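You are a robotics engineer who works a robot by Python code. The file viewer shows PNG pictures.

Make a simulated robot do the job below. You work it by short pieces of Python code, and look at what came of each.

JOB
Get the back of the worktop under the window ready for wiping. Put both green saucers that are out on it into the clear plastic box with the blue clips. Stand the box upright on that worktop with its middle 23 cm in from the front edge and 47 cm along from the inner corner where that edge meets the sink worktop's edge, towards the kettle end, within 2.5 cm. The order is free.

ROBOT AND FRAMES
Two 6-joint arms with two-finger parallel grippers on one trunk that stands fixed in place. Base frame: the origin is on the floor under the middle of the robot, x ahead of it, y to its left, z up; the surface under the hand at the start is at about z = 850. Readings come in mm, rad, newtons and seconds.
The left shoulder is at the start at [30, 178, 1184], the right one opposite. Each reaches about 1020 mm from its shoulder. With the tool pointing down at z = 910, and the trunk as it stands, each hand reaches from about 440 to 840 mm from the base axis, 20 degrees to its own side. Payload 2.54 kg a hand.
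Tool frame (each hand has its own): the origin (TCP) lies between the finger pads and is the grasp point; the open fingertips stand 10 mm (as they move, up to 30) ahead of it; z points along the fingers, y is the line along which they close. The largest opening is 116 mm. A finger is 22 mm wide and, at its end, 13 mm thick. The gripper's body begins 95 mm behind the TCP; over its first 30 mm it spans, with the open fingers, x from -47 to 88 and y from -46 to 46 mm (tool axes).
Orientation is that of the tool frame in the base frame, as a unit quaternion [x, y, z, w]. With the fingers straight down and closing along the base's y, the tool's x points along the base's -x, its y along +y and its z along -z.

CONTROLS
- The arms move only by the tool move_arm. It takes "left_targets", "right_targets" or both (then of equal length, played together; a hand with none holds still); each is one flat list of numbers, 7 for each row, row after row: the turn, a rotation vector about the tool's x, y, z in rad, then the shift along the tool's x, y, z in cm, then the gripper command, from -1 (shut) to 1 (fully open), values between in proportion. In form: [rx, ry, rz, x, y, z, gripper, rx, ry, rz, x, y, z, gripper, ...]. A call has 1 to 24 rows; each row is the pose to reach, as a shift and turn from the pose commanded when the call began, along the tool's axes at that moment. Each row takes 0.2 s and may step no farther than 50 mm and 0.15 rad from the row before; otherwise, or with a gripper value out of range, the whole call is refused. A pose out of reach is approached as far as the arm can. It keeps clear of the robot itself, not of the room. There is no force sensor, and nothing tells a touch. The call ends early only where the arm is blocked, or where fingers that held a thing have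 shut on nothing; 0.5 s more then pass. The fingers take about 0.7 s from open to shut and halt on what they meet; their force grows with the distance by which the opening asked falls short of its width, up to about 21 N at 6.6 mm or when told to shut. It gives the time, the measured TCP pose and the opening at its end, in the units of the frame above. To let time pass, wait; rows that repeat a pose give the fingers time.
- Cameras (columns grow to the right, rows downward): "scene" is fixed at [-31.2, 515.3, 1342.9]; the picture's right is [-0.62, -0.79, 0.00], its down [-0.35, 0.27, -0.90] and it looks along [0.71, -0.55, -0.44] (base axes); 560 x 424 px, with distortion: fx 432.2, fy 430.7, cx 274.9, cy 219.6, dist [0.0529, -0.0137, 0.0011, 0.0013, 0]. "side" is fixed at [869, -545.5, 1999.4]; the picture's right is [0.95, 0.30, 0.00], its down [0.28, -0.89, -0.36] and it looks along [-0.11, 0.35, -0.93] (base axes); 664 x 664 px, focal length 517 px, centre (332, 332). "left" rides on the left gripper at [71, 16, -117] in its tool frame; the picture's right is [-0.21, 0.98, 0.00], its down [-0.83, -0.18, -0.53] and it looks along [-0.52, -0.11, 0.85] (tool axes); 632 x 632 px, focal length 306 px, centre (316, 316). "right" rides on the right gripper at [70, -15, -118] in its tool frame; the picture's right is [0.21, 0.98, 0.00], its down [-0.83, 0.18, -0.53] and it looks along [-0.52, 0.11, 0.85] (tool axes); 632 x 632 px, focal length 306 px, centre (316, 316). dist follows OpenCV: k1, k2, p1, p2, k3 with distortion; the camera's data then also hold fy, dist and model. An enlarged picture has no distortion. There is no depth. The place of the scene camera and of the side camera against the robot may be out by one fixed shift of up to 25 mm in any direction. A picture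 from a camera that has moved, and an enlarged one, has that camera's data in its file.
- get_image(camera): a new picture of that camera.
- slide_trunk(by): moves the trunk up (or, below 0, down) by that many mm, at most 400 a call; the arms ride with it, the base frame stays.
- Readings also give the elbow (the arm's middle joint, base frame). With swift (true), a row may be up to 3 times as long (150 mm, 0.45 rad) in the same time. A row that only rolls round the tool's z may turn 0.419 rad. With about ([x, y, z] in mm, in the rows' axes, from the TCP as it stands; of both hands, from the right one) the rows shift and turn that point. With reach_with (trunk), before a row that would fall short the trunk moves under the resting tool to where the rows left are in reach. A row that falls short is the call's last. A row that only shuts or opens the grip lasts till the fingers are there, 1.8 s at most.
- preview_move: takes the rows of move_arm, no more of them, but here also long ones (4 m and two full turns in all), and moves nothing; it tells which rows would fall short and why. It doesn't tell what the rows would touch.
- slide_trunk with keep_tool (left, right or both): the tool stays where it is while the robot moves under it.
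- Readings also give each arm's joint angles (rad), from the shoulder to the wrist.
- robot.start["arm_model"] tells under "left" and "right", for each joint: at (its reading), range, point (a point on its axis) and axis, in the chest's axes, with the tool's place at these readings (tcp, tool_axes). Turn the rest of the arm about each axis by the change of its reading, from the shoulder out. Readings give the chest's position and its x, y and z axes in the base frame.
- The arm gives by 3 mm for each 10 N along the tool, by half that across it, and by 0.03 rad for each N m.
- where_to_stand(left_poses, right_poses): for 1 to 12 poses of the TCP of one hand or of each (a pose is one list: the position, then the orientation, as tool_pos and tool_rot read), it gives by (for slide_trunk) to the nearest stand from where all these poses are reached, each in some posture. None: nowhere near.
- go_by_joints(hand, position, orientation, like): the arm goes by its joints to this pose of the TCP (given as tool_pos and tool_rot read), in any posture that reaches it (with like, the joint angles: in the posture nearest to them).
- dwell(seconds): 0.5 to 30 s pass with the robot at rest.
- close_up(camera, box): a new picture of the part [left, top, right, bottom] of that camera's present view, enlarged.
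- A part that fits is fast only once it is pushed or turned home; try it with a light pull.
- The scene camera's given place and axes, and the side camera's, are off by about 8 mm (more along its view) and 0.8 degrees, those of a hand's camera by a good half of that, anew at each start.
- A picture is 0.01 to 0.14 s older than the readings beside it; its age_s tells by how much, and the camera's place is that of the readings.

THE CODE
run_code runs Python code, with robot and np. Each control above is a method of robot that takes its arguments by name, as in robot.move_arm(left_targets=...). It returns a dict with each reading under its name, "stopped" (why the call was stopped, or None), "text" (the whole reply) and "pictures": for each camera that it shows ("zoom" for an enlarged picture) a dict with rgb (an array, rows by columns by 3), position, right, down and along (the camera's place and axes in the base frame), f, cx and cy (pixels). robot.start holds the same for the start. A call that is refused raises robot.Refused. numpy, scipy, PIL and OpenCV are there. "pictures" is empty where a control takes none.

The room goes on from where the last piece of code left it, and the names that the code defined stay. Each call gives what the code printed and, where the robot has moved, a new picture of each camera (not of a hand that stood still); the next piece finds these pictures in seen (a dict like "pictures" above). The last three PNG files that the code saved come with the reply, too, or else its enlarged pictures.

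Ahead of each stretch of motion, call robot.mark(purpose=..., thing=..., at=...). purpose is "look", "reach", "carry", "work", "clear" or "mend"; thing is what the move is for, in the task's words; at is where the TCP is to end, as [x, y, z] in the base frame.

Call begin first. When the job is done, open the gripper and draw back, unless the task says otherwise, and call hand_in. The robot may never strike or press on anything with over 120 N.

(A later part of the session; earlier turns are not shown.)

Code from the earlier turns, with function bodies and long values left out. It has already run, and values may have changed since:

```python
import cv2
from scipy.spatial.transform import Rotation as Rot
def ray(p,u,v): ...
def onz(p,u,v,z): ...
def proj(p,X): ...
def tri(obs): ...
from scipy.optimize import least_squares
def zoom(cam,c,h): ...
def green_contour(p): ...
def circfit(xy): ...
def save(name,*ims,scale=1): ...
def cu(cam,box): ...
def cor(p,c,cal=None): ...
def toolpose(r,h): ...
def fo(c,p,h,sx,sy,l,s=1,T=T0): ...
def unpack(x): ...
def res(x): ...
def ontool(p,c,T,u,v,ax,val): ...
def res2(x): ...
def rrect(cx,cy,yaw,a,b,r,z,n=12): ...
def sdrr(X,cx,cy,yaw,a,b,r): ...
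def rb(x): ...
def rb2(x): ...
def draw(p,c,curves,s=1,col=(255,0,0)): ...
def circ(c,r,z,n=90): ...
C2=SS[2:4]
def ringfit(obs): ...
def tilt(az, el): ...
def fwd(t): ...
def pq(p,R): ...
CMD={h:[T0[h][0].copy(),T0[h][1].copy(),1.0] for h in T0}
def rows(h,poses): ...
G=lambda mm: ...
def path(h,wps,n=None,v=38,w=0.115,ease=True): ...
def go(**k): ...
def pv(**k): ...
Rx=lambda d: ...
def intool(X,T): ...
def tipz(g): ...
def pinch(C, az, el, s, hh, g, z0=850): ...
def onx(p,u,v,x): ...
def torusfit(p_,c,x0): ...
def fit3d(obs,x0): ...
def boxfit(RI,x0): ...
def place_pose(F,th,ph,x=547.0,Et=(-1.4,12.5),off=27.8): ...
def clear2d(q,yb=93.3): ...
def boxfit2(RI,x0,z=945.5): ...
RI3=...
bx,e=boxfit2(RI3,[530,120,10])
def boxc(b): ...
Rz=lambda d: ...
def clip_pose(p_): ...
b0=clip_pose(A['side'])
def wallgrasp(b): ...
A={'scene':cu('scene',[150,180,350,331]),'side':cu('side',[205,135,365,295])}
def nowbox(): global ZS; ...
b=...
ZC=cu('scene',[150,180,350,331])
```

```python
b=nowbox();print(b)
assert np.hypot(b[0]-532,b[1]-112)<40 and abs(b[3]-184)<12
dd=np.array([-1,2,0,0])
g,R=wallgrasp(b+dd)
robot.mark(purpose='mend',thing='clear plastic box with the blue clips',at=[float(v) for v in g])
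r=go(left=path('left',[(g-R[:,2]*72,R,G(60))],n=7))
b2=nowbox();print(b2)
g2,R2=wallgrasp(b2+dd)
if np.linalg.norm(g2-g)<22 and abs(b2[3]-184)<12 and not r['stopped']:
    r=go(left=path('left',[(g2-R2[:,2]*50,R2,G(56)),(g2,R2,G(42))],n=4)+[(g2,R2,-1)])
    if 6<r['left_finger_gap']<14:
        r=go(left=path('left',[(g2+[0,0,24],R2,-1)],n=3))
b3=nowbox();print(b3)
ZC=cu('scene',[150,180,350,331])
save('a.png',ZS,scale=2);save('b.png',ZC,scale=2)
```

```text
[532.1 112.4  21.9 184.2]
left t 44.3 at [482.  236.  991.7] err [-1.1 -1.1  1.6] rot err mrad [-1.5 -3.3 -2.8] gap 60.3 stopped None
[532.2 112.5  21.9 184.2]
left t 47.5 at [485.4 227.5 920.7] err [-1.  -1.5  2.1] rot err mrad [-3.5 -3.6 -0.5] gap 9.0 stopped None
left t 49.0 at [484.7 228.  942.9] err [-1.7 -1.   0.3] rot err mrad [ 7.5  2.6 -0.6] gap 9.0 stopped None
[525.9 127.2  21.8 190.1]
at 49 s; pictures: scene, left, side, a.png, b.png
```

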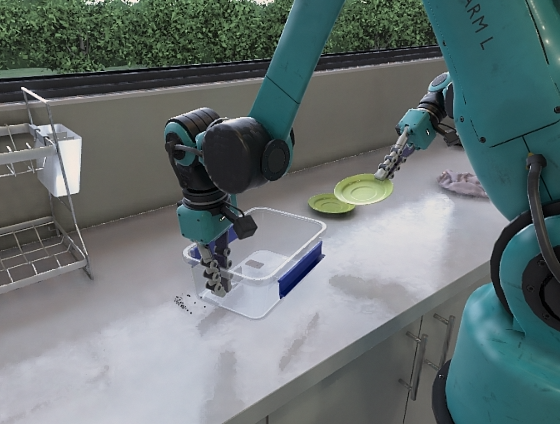

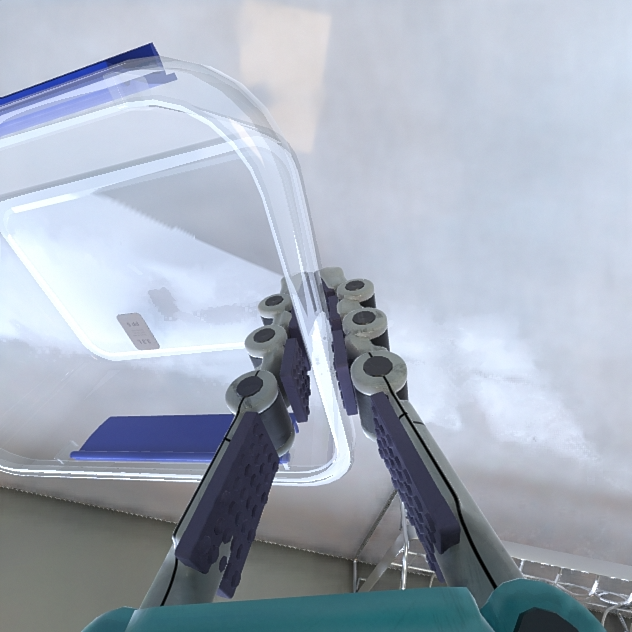

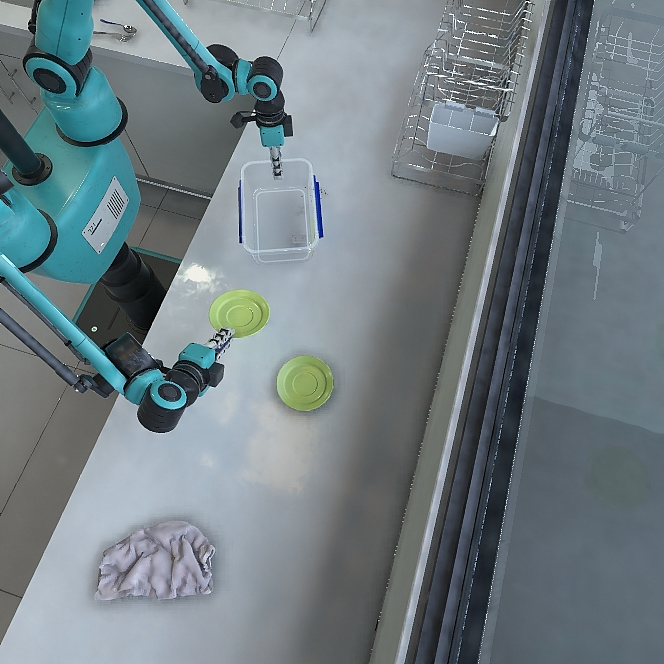

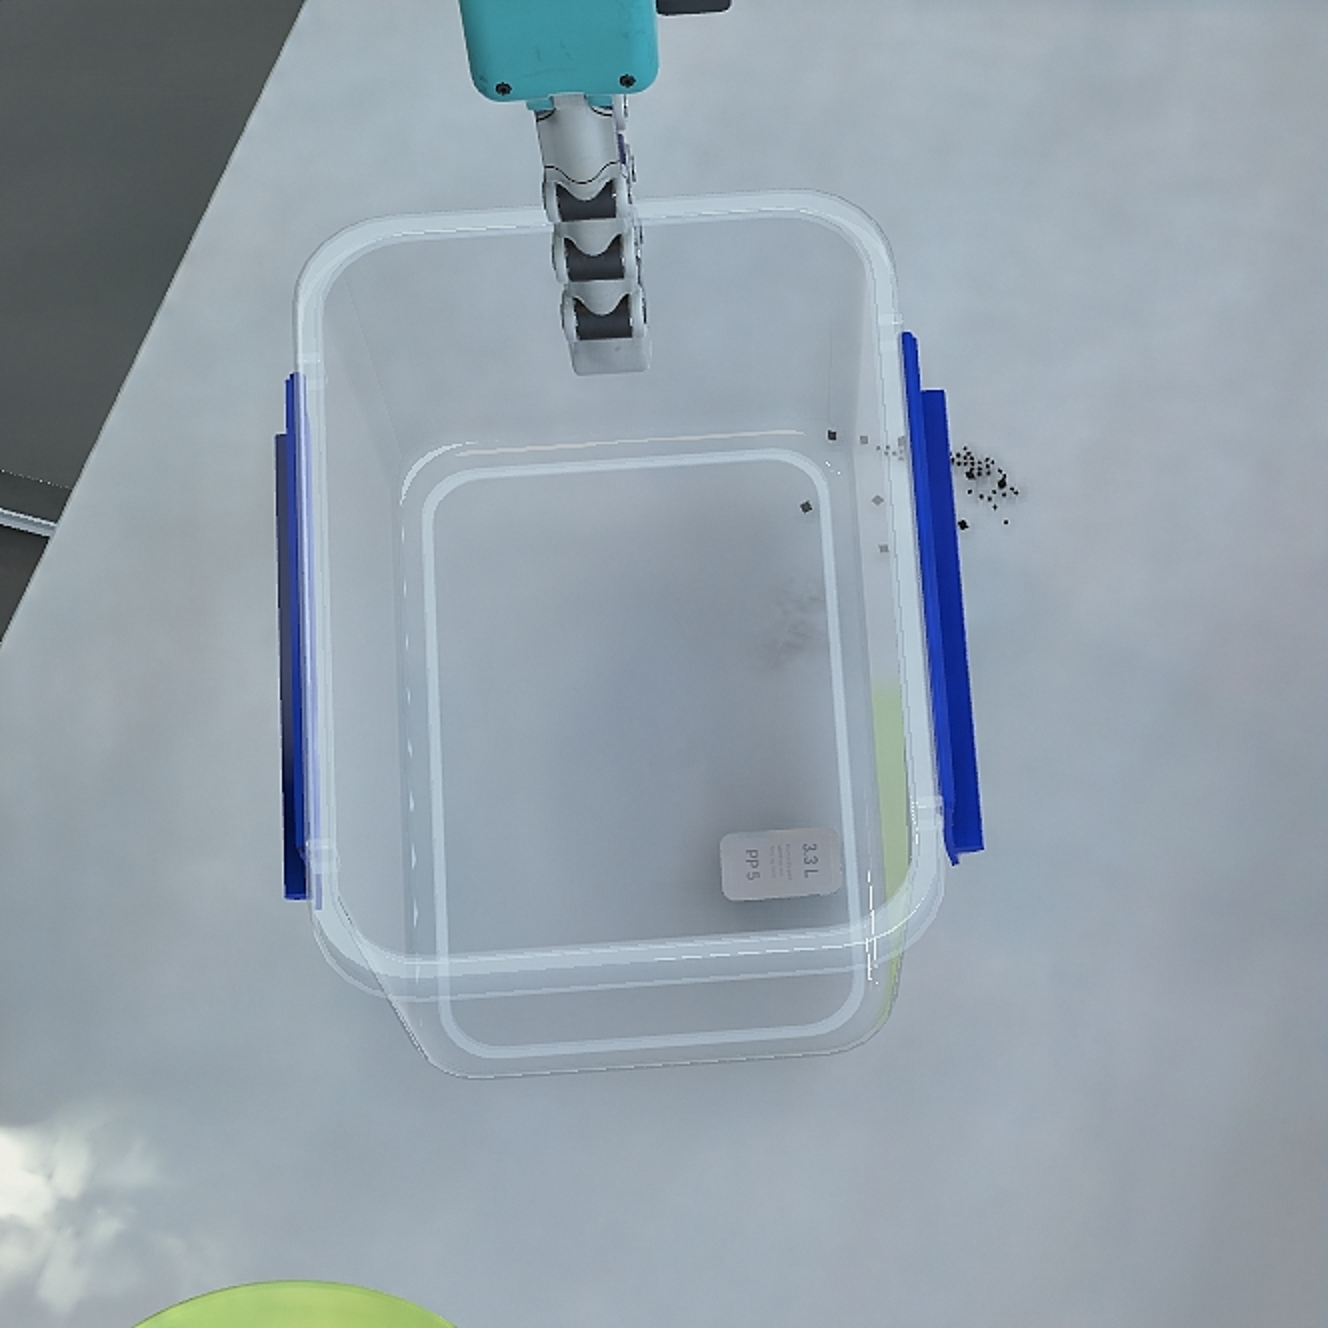

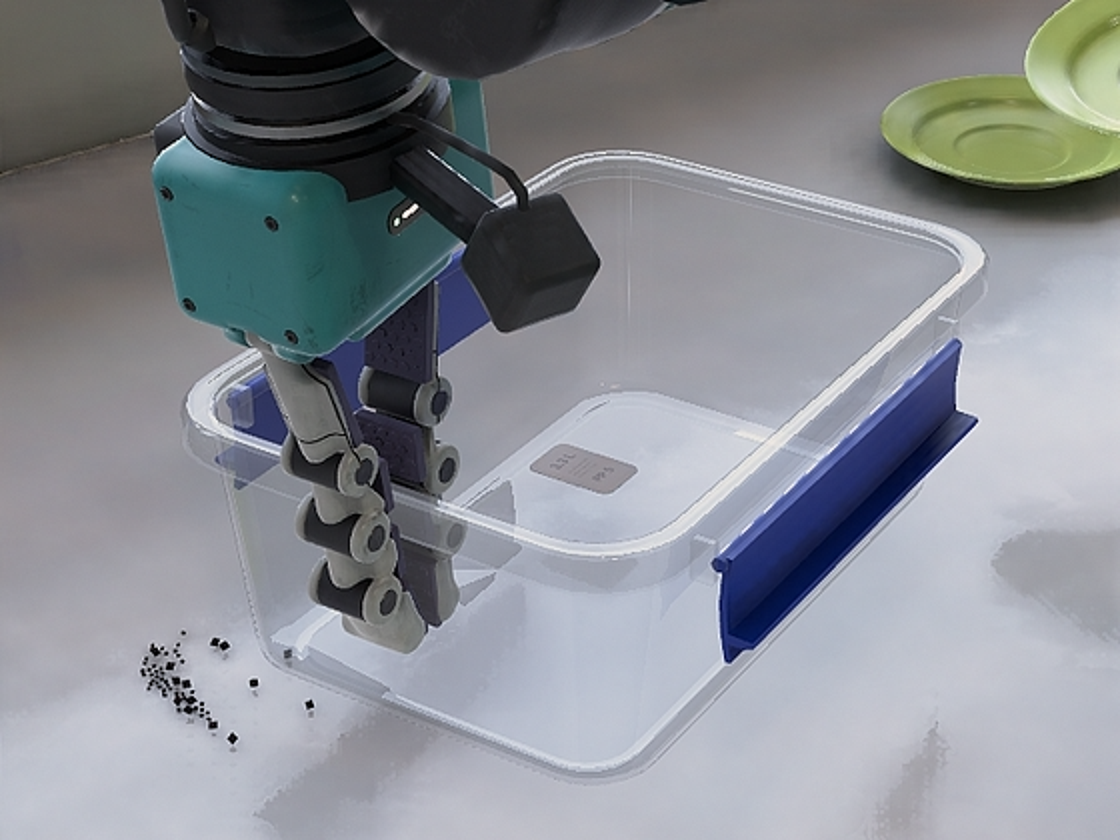

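```python
for uv in [(806,507),(883,549),(877,500)]: print(onz(cor(ZS,'side'),uv[0]/2,uv[1]/2,851.5))
g3,R3=wallgrasp([547,89.5,0]);R3=Rx(-0.7)@R3
robot.mark(purpose='mend',thing='clear plastic box with the blue clips',at=[float(v) for v in g3])
p=path('left',[(g3+[-8,1,24],Rz(2)@R3,-1),(g3+[0,0,7],R3,-1)],n=7)+[(g3+[0,0,2],R3,-1),(g3,R3,-1)]
r=go(left=p)
b3=nowbox();print(b3)
ZC=cu('scene',[150,180,350,331])
save('a.png',draw(ZS,'side',boxc([547,89,0])[:1],2));save('b.png',draw(ZC,'scene',boxc([547,89,0])[:1],2))
```

```text
[544.8 228.8 851.5]
[573.3 220.8 851.5]
[565.7 238.1 851.5]
left t 51.3 at [547.3 212.1 920.1] err [-0.7 -0.8  1.5] rot err mrad [-9.8 -2.   0.1] gap 9.0 stopped None
[546.   89.4   0.  181.1]
at 51 s; pictures: scene, left, side, a.png, b.png
```

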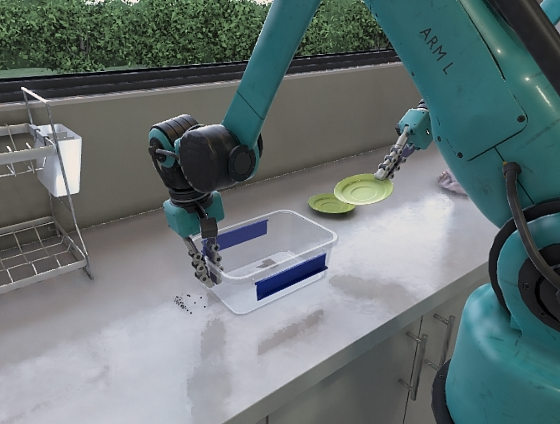

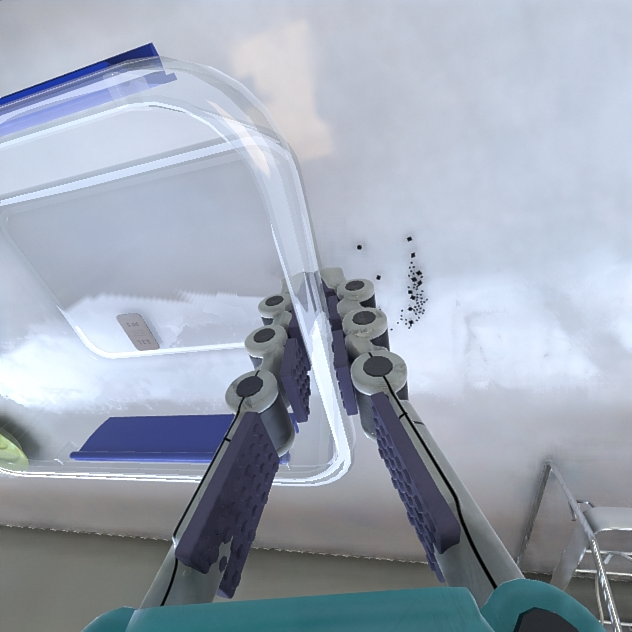

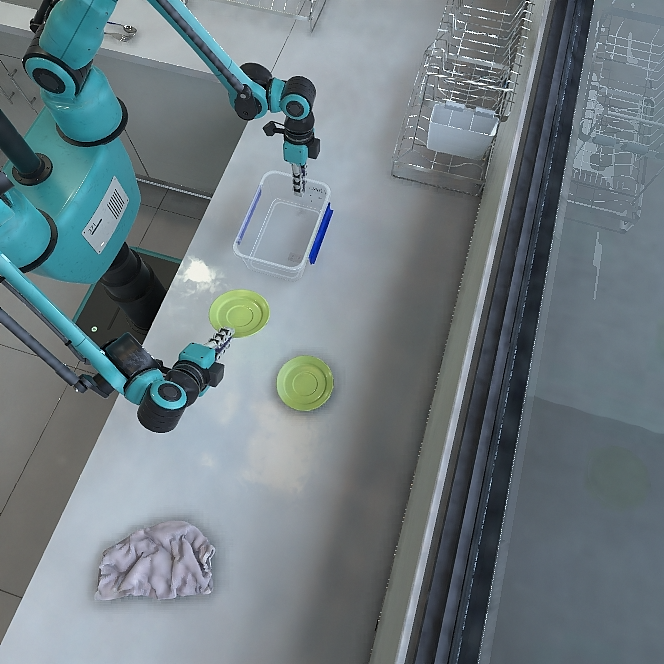

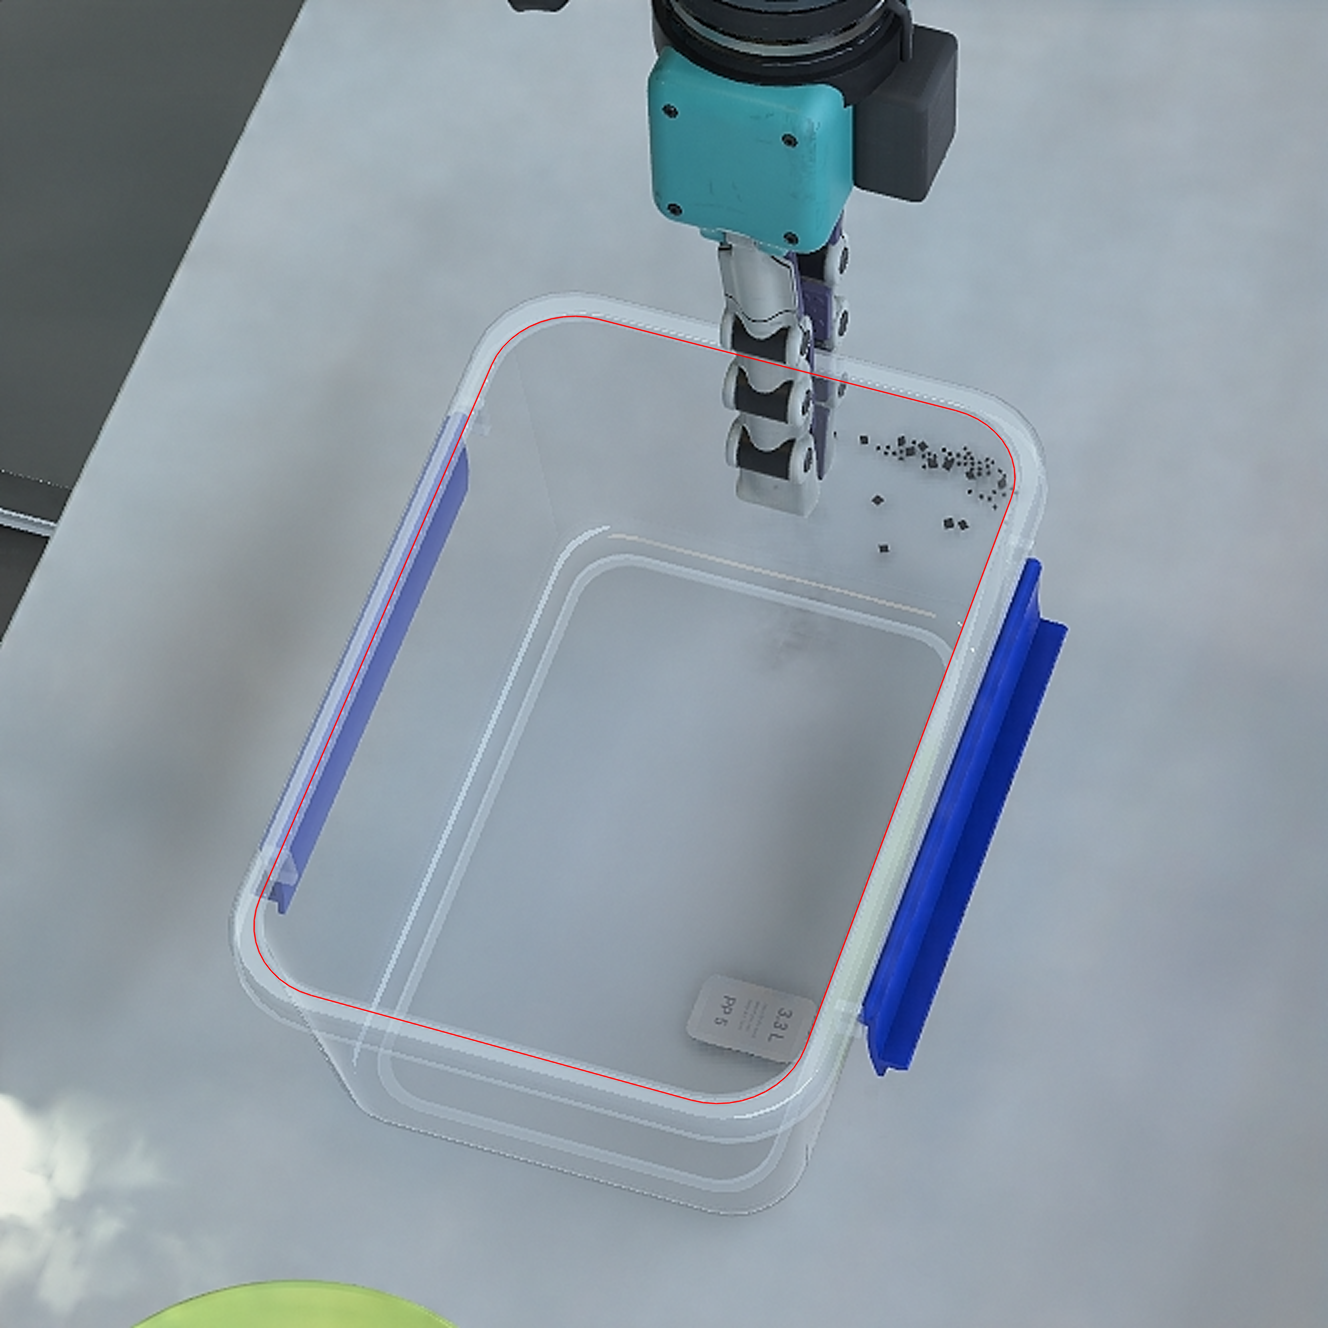

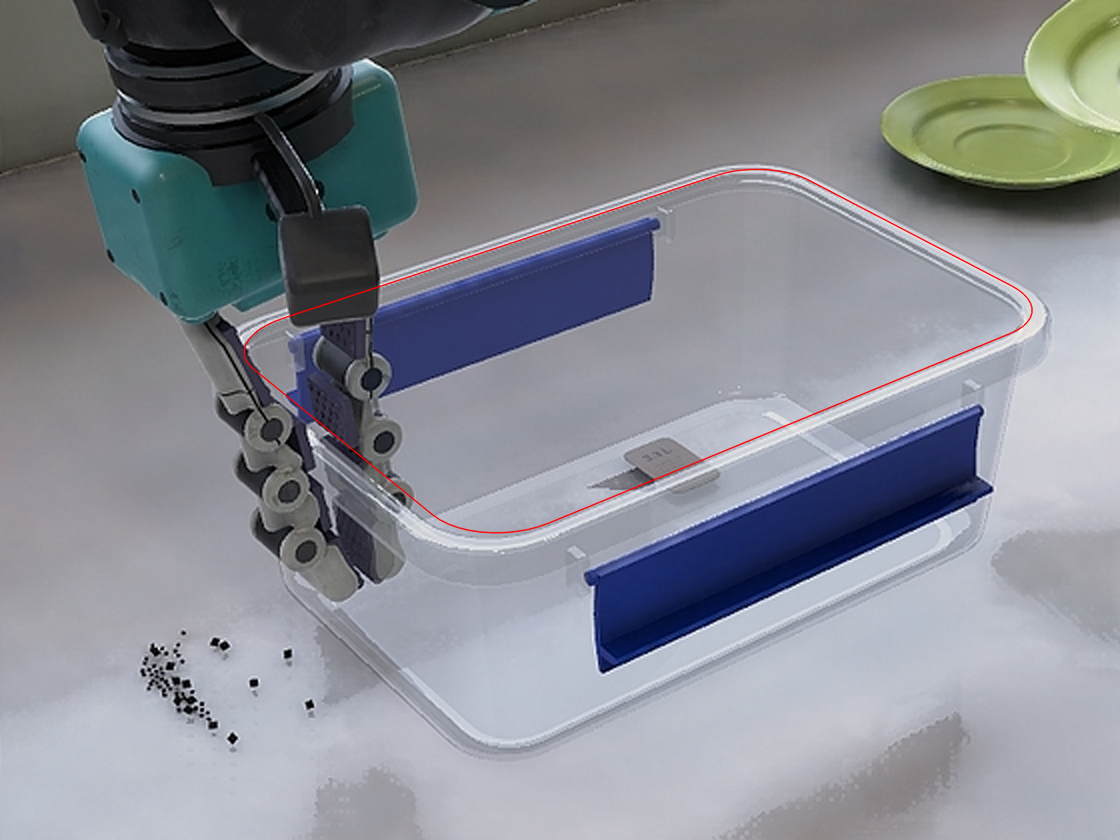

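```python
parkL=np.array([525,310,1150.])
robot.mark(purpose='clear',thing='clear plastic box with the blue clips',at=[float(v) for v in parkL])
r=go(left=[(g3,R3,G(42))])
assert r['left_finger_gap']>30
r=go(left=path('left',[(g3-R3[:,2]*85,R3,G(44)),(parkL,fwd(0),1.0)],v=38))
b3=nowbox();print(b3)
q0=place_pose((160.5,854),51,23.2,x=547)
def saucer_pts(q):
    t,R,_=q;c=t+R@[0,28.1,68.7];a=np.radians(27.8);u=R@[0,np.sin(a),np.cos(a)];w=R@[0,np.cos(a),-np.sin(a)]
    poly=[c+65*u,c+33.5*u-17.4*w,c-33.5*u-17.4*w,t+R@[0,-15,28],t+R@[0,-25,3],t+R@[0,-27,-47],t+R@[0,-46,-95],t+R@[0,-46,-160]]
    return np.vstack([np.linspace(a_,b_,40) for a_,b_ in zip(poly,poly[1:])])[:,1:]
def wallclear(q,yb=90):
    S=saucer_pts(q);near=np.vstack([np.linspace([yb-130,946],[yb-121,946],5),np.linspace([yb-121,946],[yb-112,856],60)]);far=near*[-1,1]+[2*yb,0]
    return [round(float(np.linalg.norm(S[:,None]-w[None],axis=2).min()),1) for w in (near,far)]
pin=path('right',[([547,-165,1026],tilt(90,41),-1),([547,-5,1022],tilt(90,45),-1),([547,57,970],tilt(90,50),-1),(q0[0]+[0,-1,10],q0[1],-1)],v=32)
for q in pin: print(q[0],wallclear(q))
print(pv(right=pin+[place_pose((163.5,854),59,6.5)]))
```

```text
left t 52.1 at [547.5 212.2 919.6] err [-0.5 -0.7  1. ] rot err mrad [ 0.3 -3.9  2.3] gap 42.0 stopped None
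left t 54.5 at [ 523.6  309.  1149.4] err [-1.4 -1.  -0.6] rot err mrad [-4. -2.  2.] gap 115.5 stopped None
[546.   89.4   0.  181.1]
[ 547.8 -244.9 1008.4] [75.3, 322.7]
[ 547.5 -224.6 1015. ] [59.9, 303.3]
[ 547.1 -194.1 1023. ] [44.1, 274.1]
[ 547.  -163.3 1026. ] [36.9, 244.2]
[ 547.  -131.4 1025.8] [30.5, 212.9]
[ 547.   -98.6 1025.4] [35.6, 180.8]
[ 547.   -66.  1024.6] [42.2, 149.1]
[ 547.   -34.8 1023.5] [47.6, 118.8]
[ 547.    -6.1 1022.1] [55.4, 91.0]
[ 547.    21.5 1010.7] [58.1, 61.8]
[547.   46.3 986.2] [58.7, 36.0]
[547.   61.8 960. ] [49.1, 19.0]
[547.   68.4 939.7] [35.3, 10.9]
[547.   70.4 928.8] [27.0, 7.9]
every row is in reach
at 54 s; pictures: scene, left, side, 106_zoom.png
```

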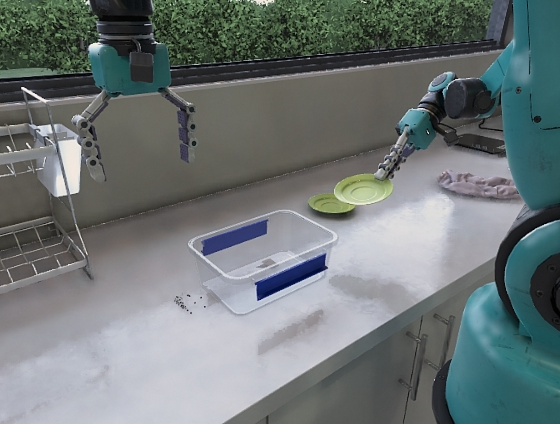

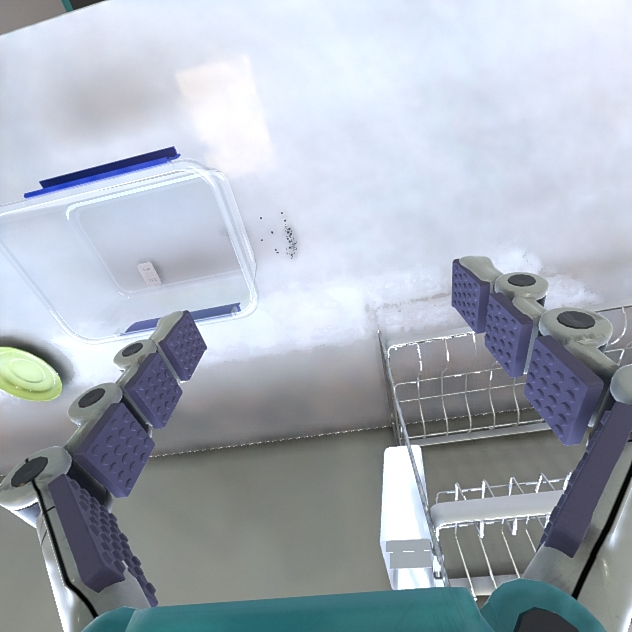

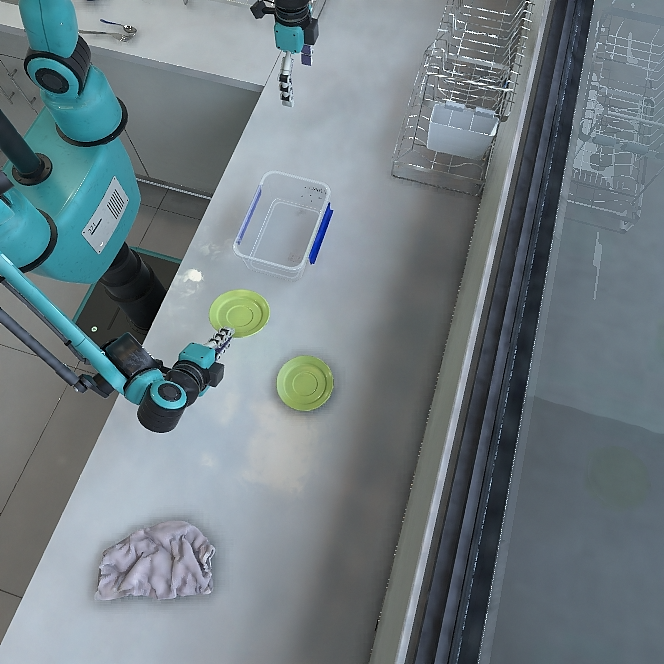

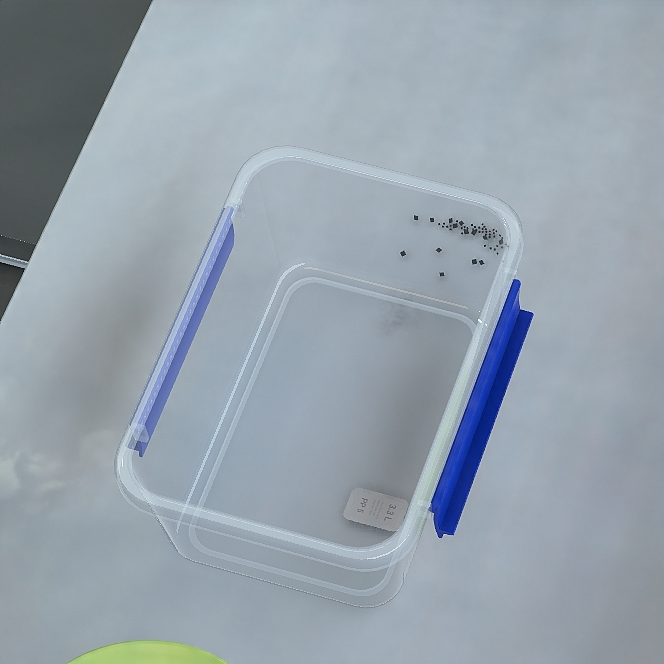

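```python
qe=place_pose((163.5,854),59,6.5)
robot.mark(purpose='carry',thing='green saucer (the near one)',at=[float(v) for v in qe[0]])
r=go(right=pin)
def look():
    global A
    A={'scene':cu('scene',[175,185,365,329]),'left':cu('left',[0,110,270,380]),'right':cu('right',[150,100,490,440])}
    print('box',nowbox());A['side']=ZS
    save('a.png',A['side'],cv2.resize(A['left']['rgb'],(664,664)));save('b.png',A['scene'],scale=2)
look()
print(fit3d([('scene',A['scene']),('side',A['side']),('left',A['left'])],[546,135,893,-23,0]))
```

```text
right t 58.1 at [546.3  68.5 930.5] err [-0.7 -1.9  1.7] rot err mrad [ 0.8  4.4 -0.6] gap 3.1 stopped None
box [546.   89.4   0.  181.1]
(array([547.7, 135.6, 890.4, -25. ,  -0.2]), np.float64(0.6873346308438357))
at 58 s; pictures: scene, right, side, a.png, b.png
```

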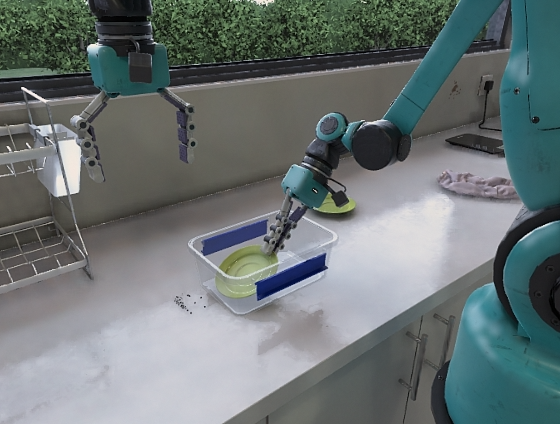

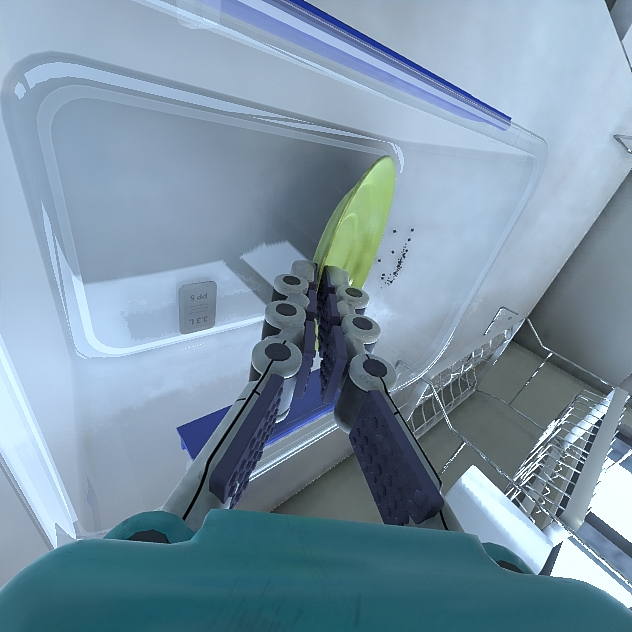

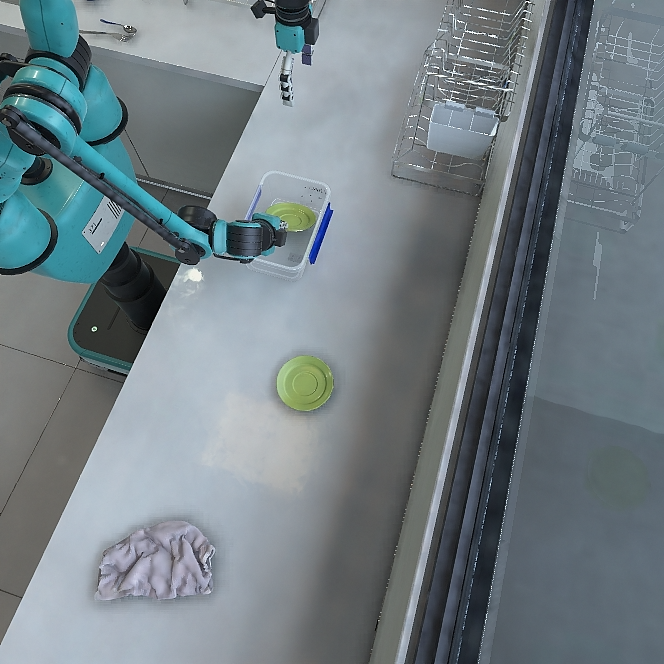

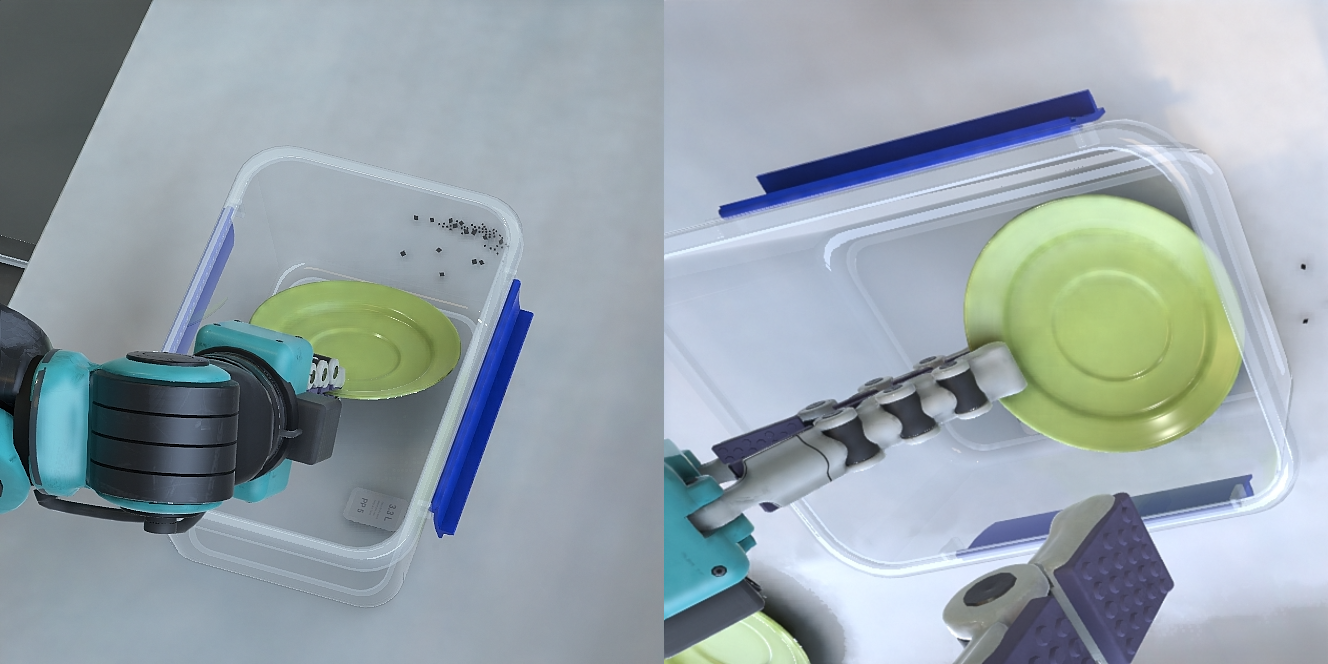

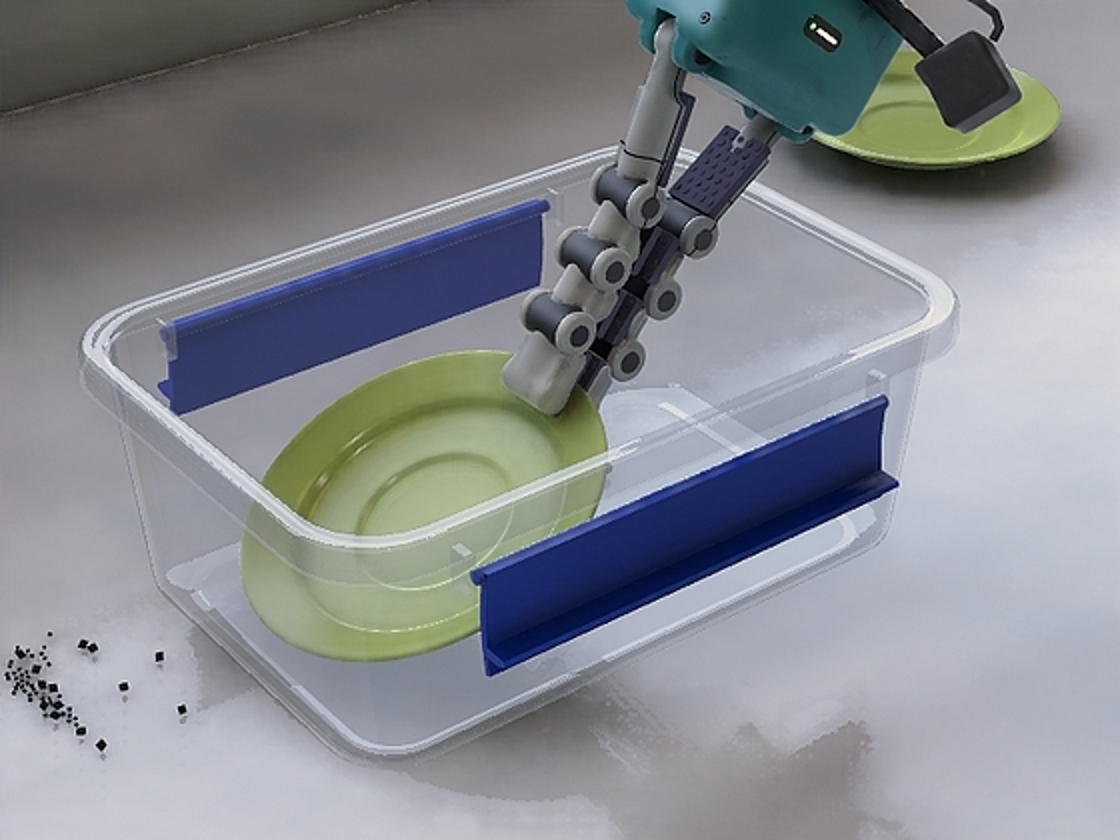

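```python
kw=dict(x=546.5,Et=(-1.4,13.3),off=26)
p=[place_pose((F_,853.5+dz),th,ph,**kw) for F_,dz,th,ph in [(159.3,3,51,25),(159.6,0,51,24.5),(160,0,52.5,21),(160.3,0,54,17),(160.6,0,56,13),(161,0,57.5,9.5),(161.3,0,58.5,7)]]
for q in p: print(q[0],clear2d(q,90)[0])
r=go(right=p)
look()
print(fit3d([('scene',A['scene']),('side',A['side']),('left',A['left'])],[546,130,876,-7,0]))
```

```text
[546.5  71.5 924.5] 24.365910802363434
[546.5  71.3 920.8] 20.830076247000708
[546.5  69.  916.4] 18.661123515235904
[546.5  66.7 911. ] 15.54972346469234
[546.5  64.9 905.5] 13.353293291612147
[546.5  63.8 900.4] 10.975078019608187
[546.5  63.2 896.6] 9.295188961455253
right t 59.9 at [546.5  61.5 899.6] err [ 0.  -1.7  3. ] rot err mrad [11.5  2.5 -1.4] gap 7.1 stopped None
box [546.   89.6   0.  180.8]
(array([548.5, 130.9, 872.6,  -5. ,  -0. ]), np.float64(0.6417876263363169))
at 60 s; pictures: scene, right, side, a.png, b.png
```

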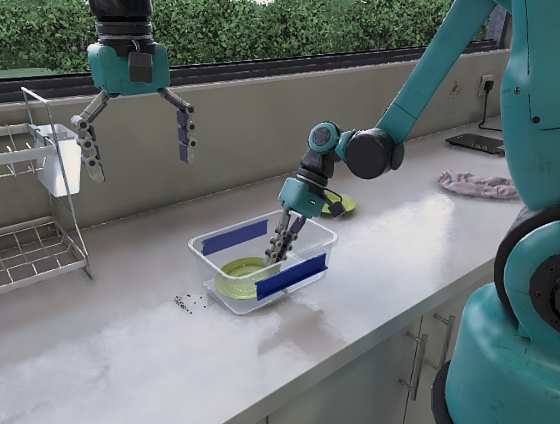

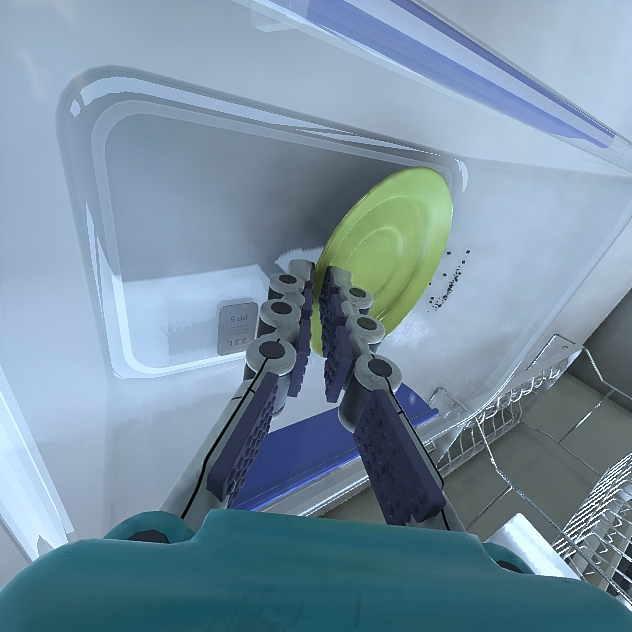

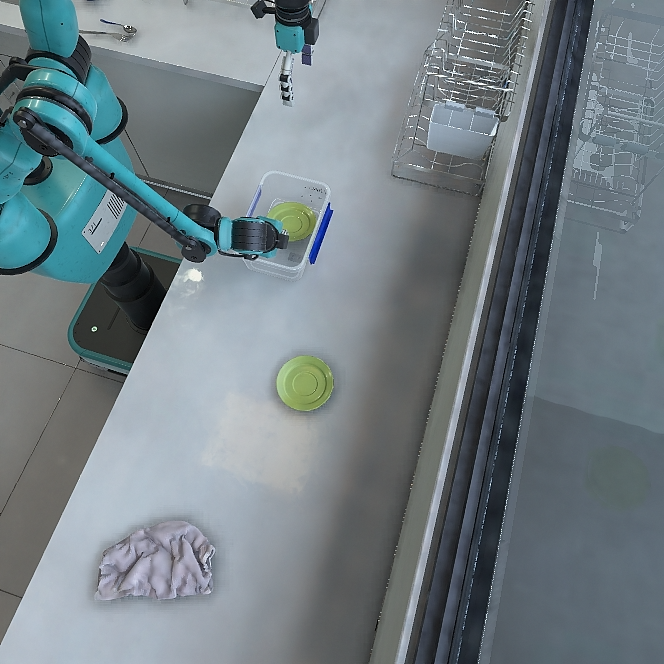

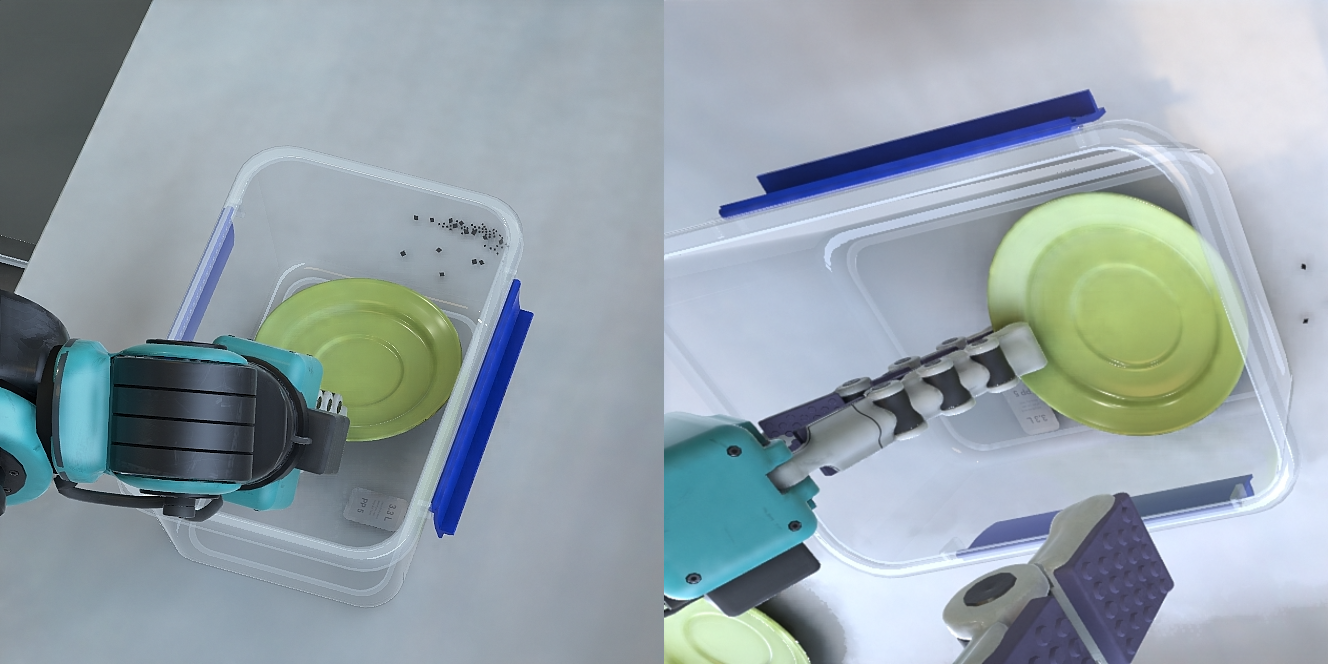

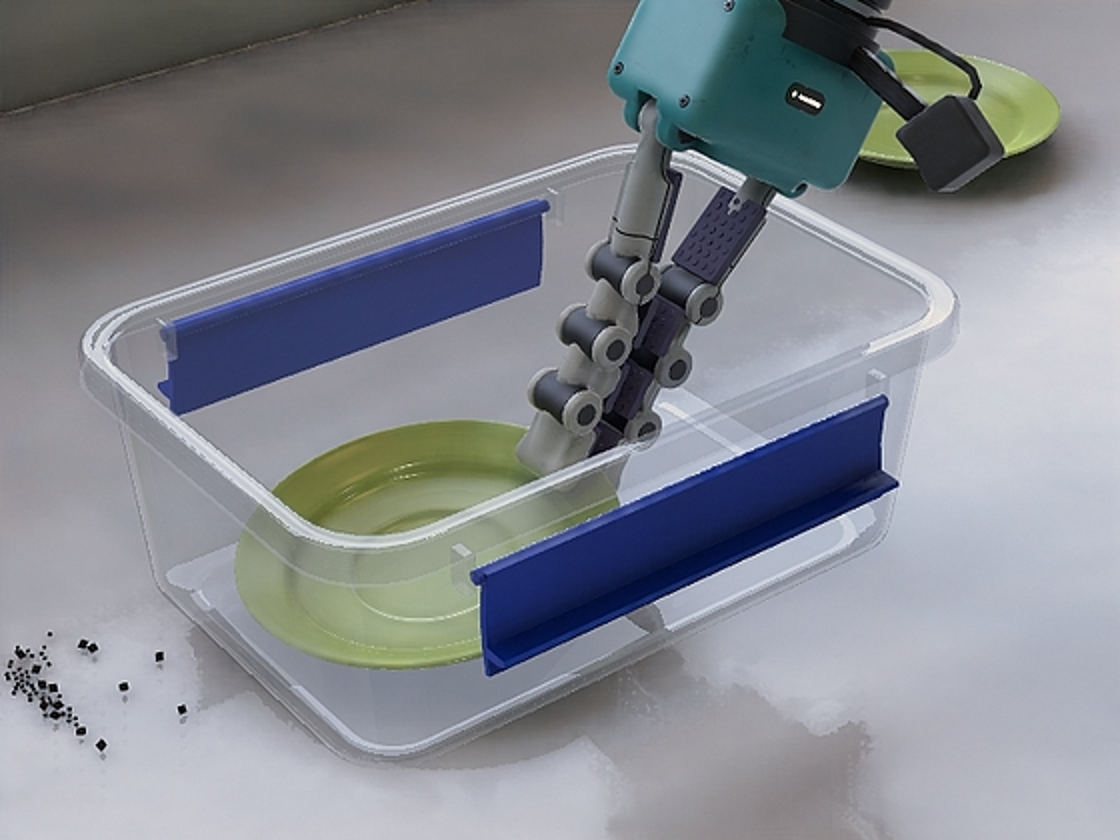

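```python
t_,R_,_=CMD['right'];up1=np.array([548,-5,1012.])
robot.mark(purpose='clear',thing='green saucer (the near one)',at=[float(v) for v in up1])
r=go(right=[(t_+[0,0,-0.7],R_,G(13)),(t_+[0,0,-1.5],R_,G(17.5)),(t_+[0,0,-1.5],R_,G(22))])
look()
x1,e=fit3d([('scene',A['scene']),('side',A['side']),('left',A['left'])],[546,130,871,0,0]);print(x1,e)
def flatfit(p_,c,x0,z=867.3):
    xy=np.array([onz(cor(p_,c),u+.5,v+.5,z)[:2] for u,v in green_contour(p_)[::8]])
    f=lambda x:np.hypot(*(xy-x[:2]).T)-x[2]
    s=least_squares(f,list(circfit(xy)[:3]),loss='cauchy',f_scale=0.5);return s.x
c2=flatfit(cu('side',[245,323,365,443]),'side',C2);print(c2)
for az in (70,60,50):
    g2_=pinch(c2,az,40,9,9.7,22);print(az,g2_[0],pv(right=[(up1,R_,G(22)),(g2_[0]+[-25,-40,60],g2_[1],G(22)),pinch(c2,az,40,-16,10,22),g2_]))
```

```text
right t 61.5 at [546.6  62.2 895.5] err [ 0.1 -1.   0.4] rot err mrad [-5.   4.4 -0.8] gap 22.1 stopped None
box [546.   89.4   0.  181.1]
[548.4 129.6 869.8   1.8   0.1] 0.9376895915895176
[ 714.3 -260.2   64.9]
70 [ 690.  -326.8  886.5] every row is in reach
60 [ 678.9 -321.6  886.5] every row is in reach
50 [ 668.8 -314.5  886.5] every row is in reach
at 62 s; pictures: scene, right, side, a.png, b.png
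```

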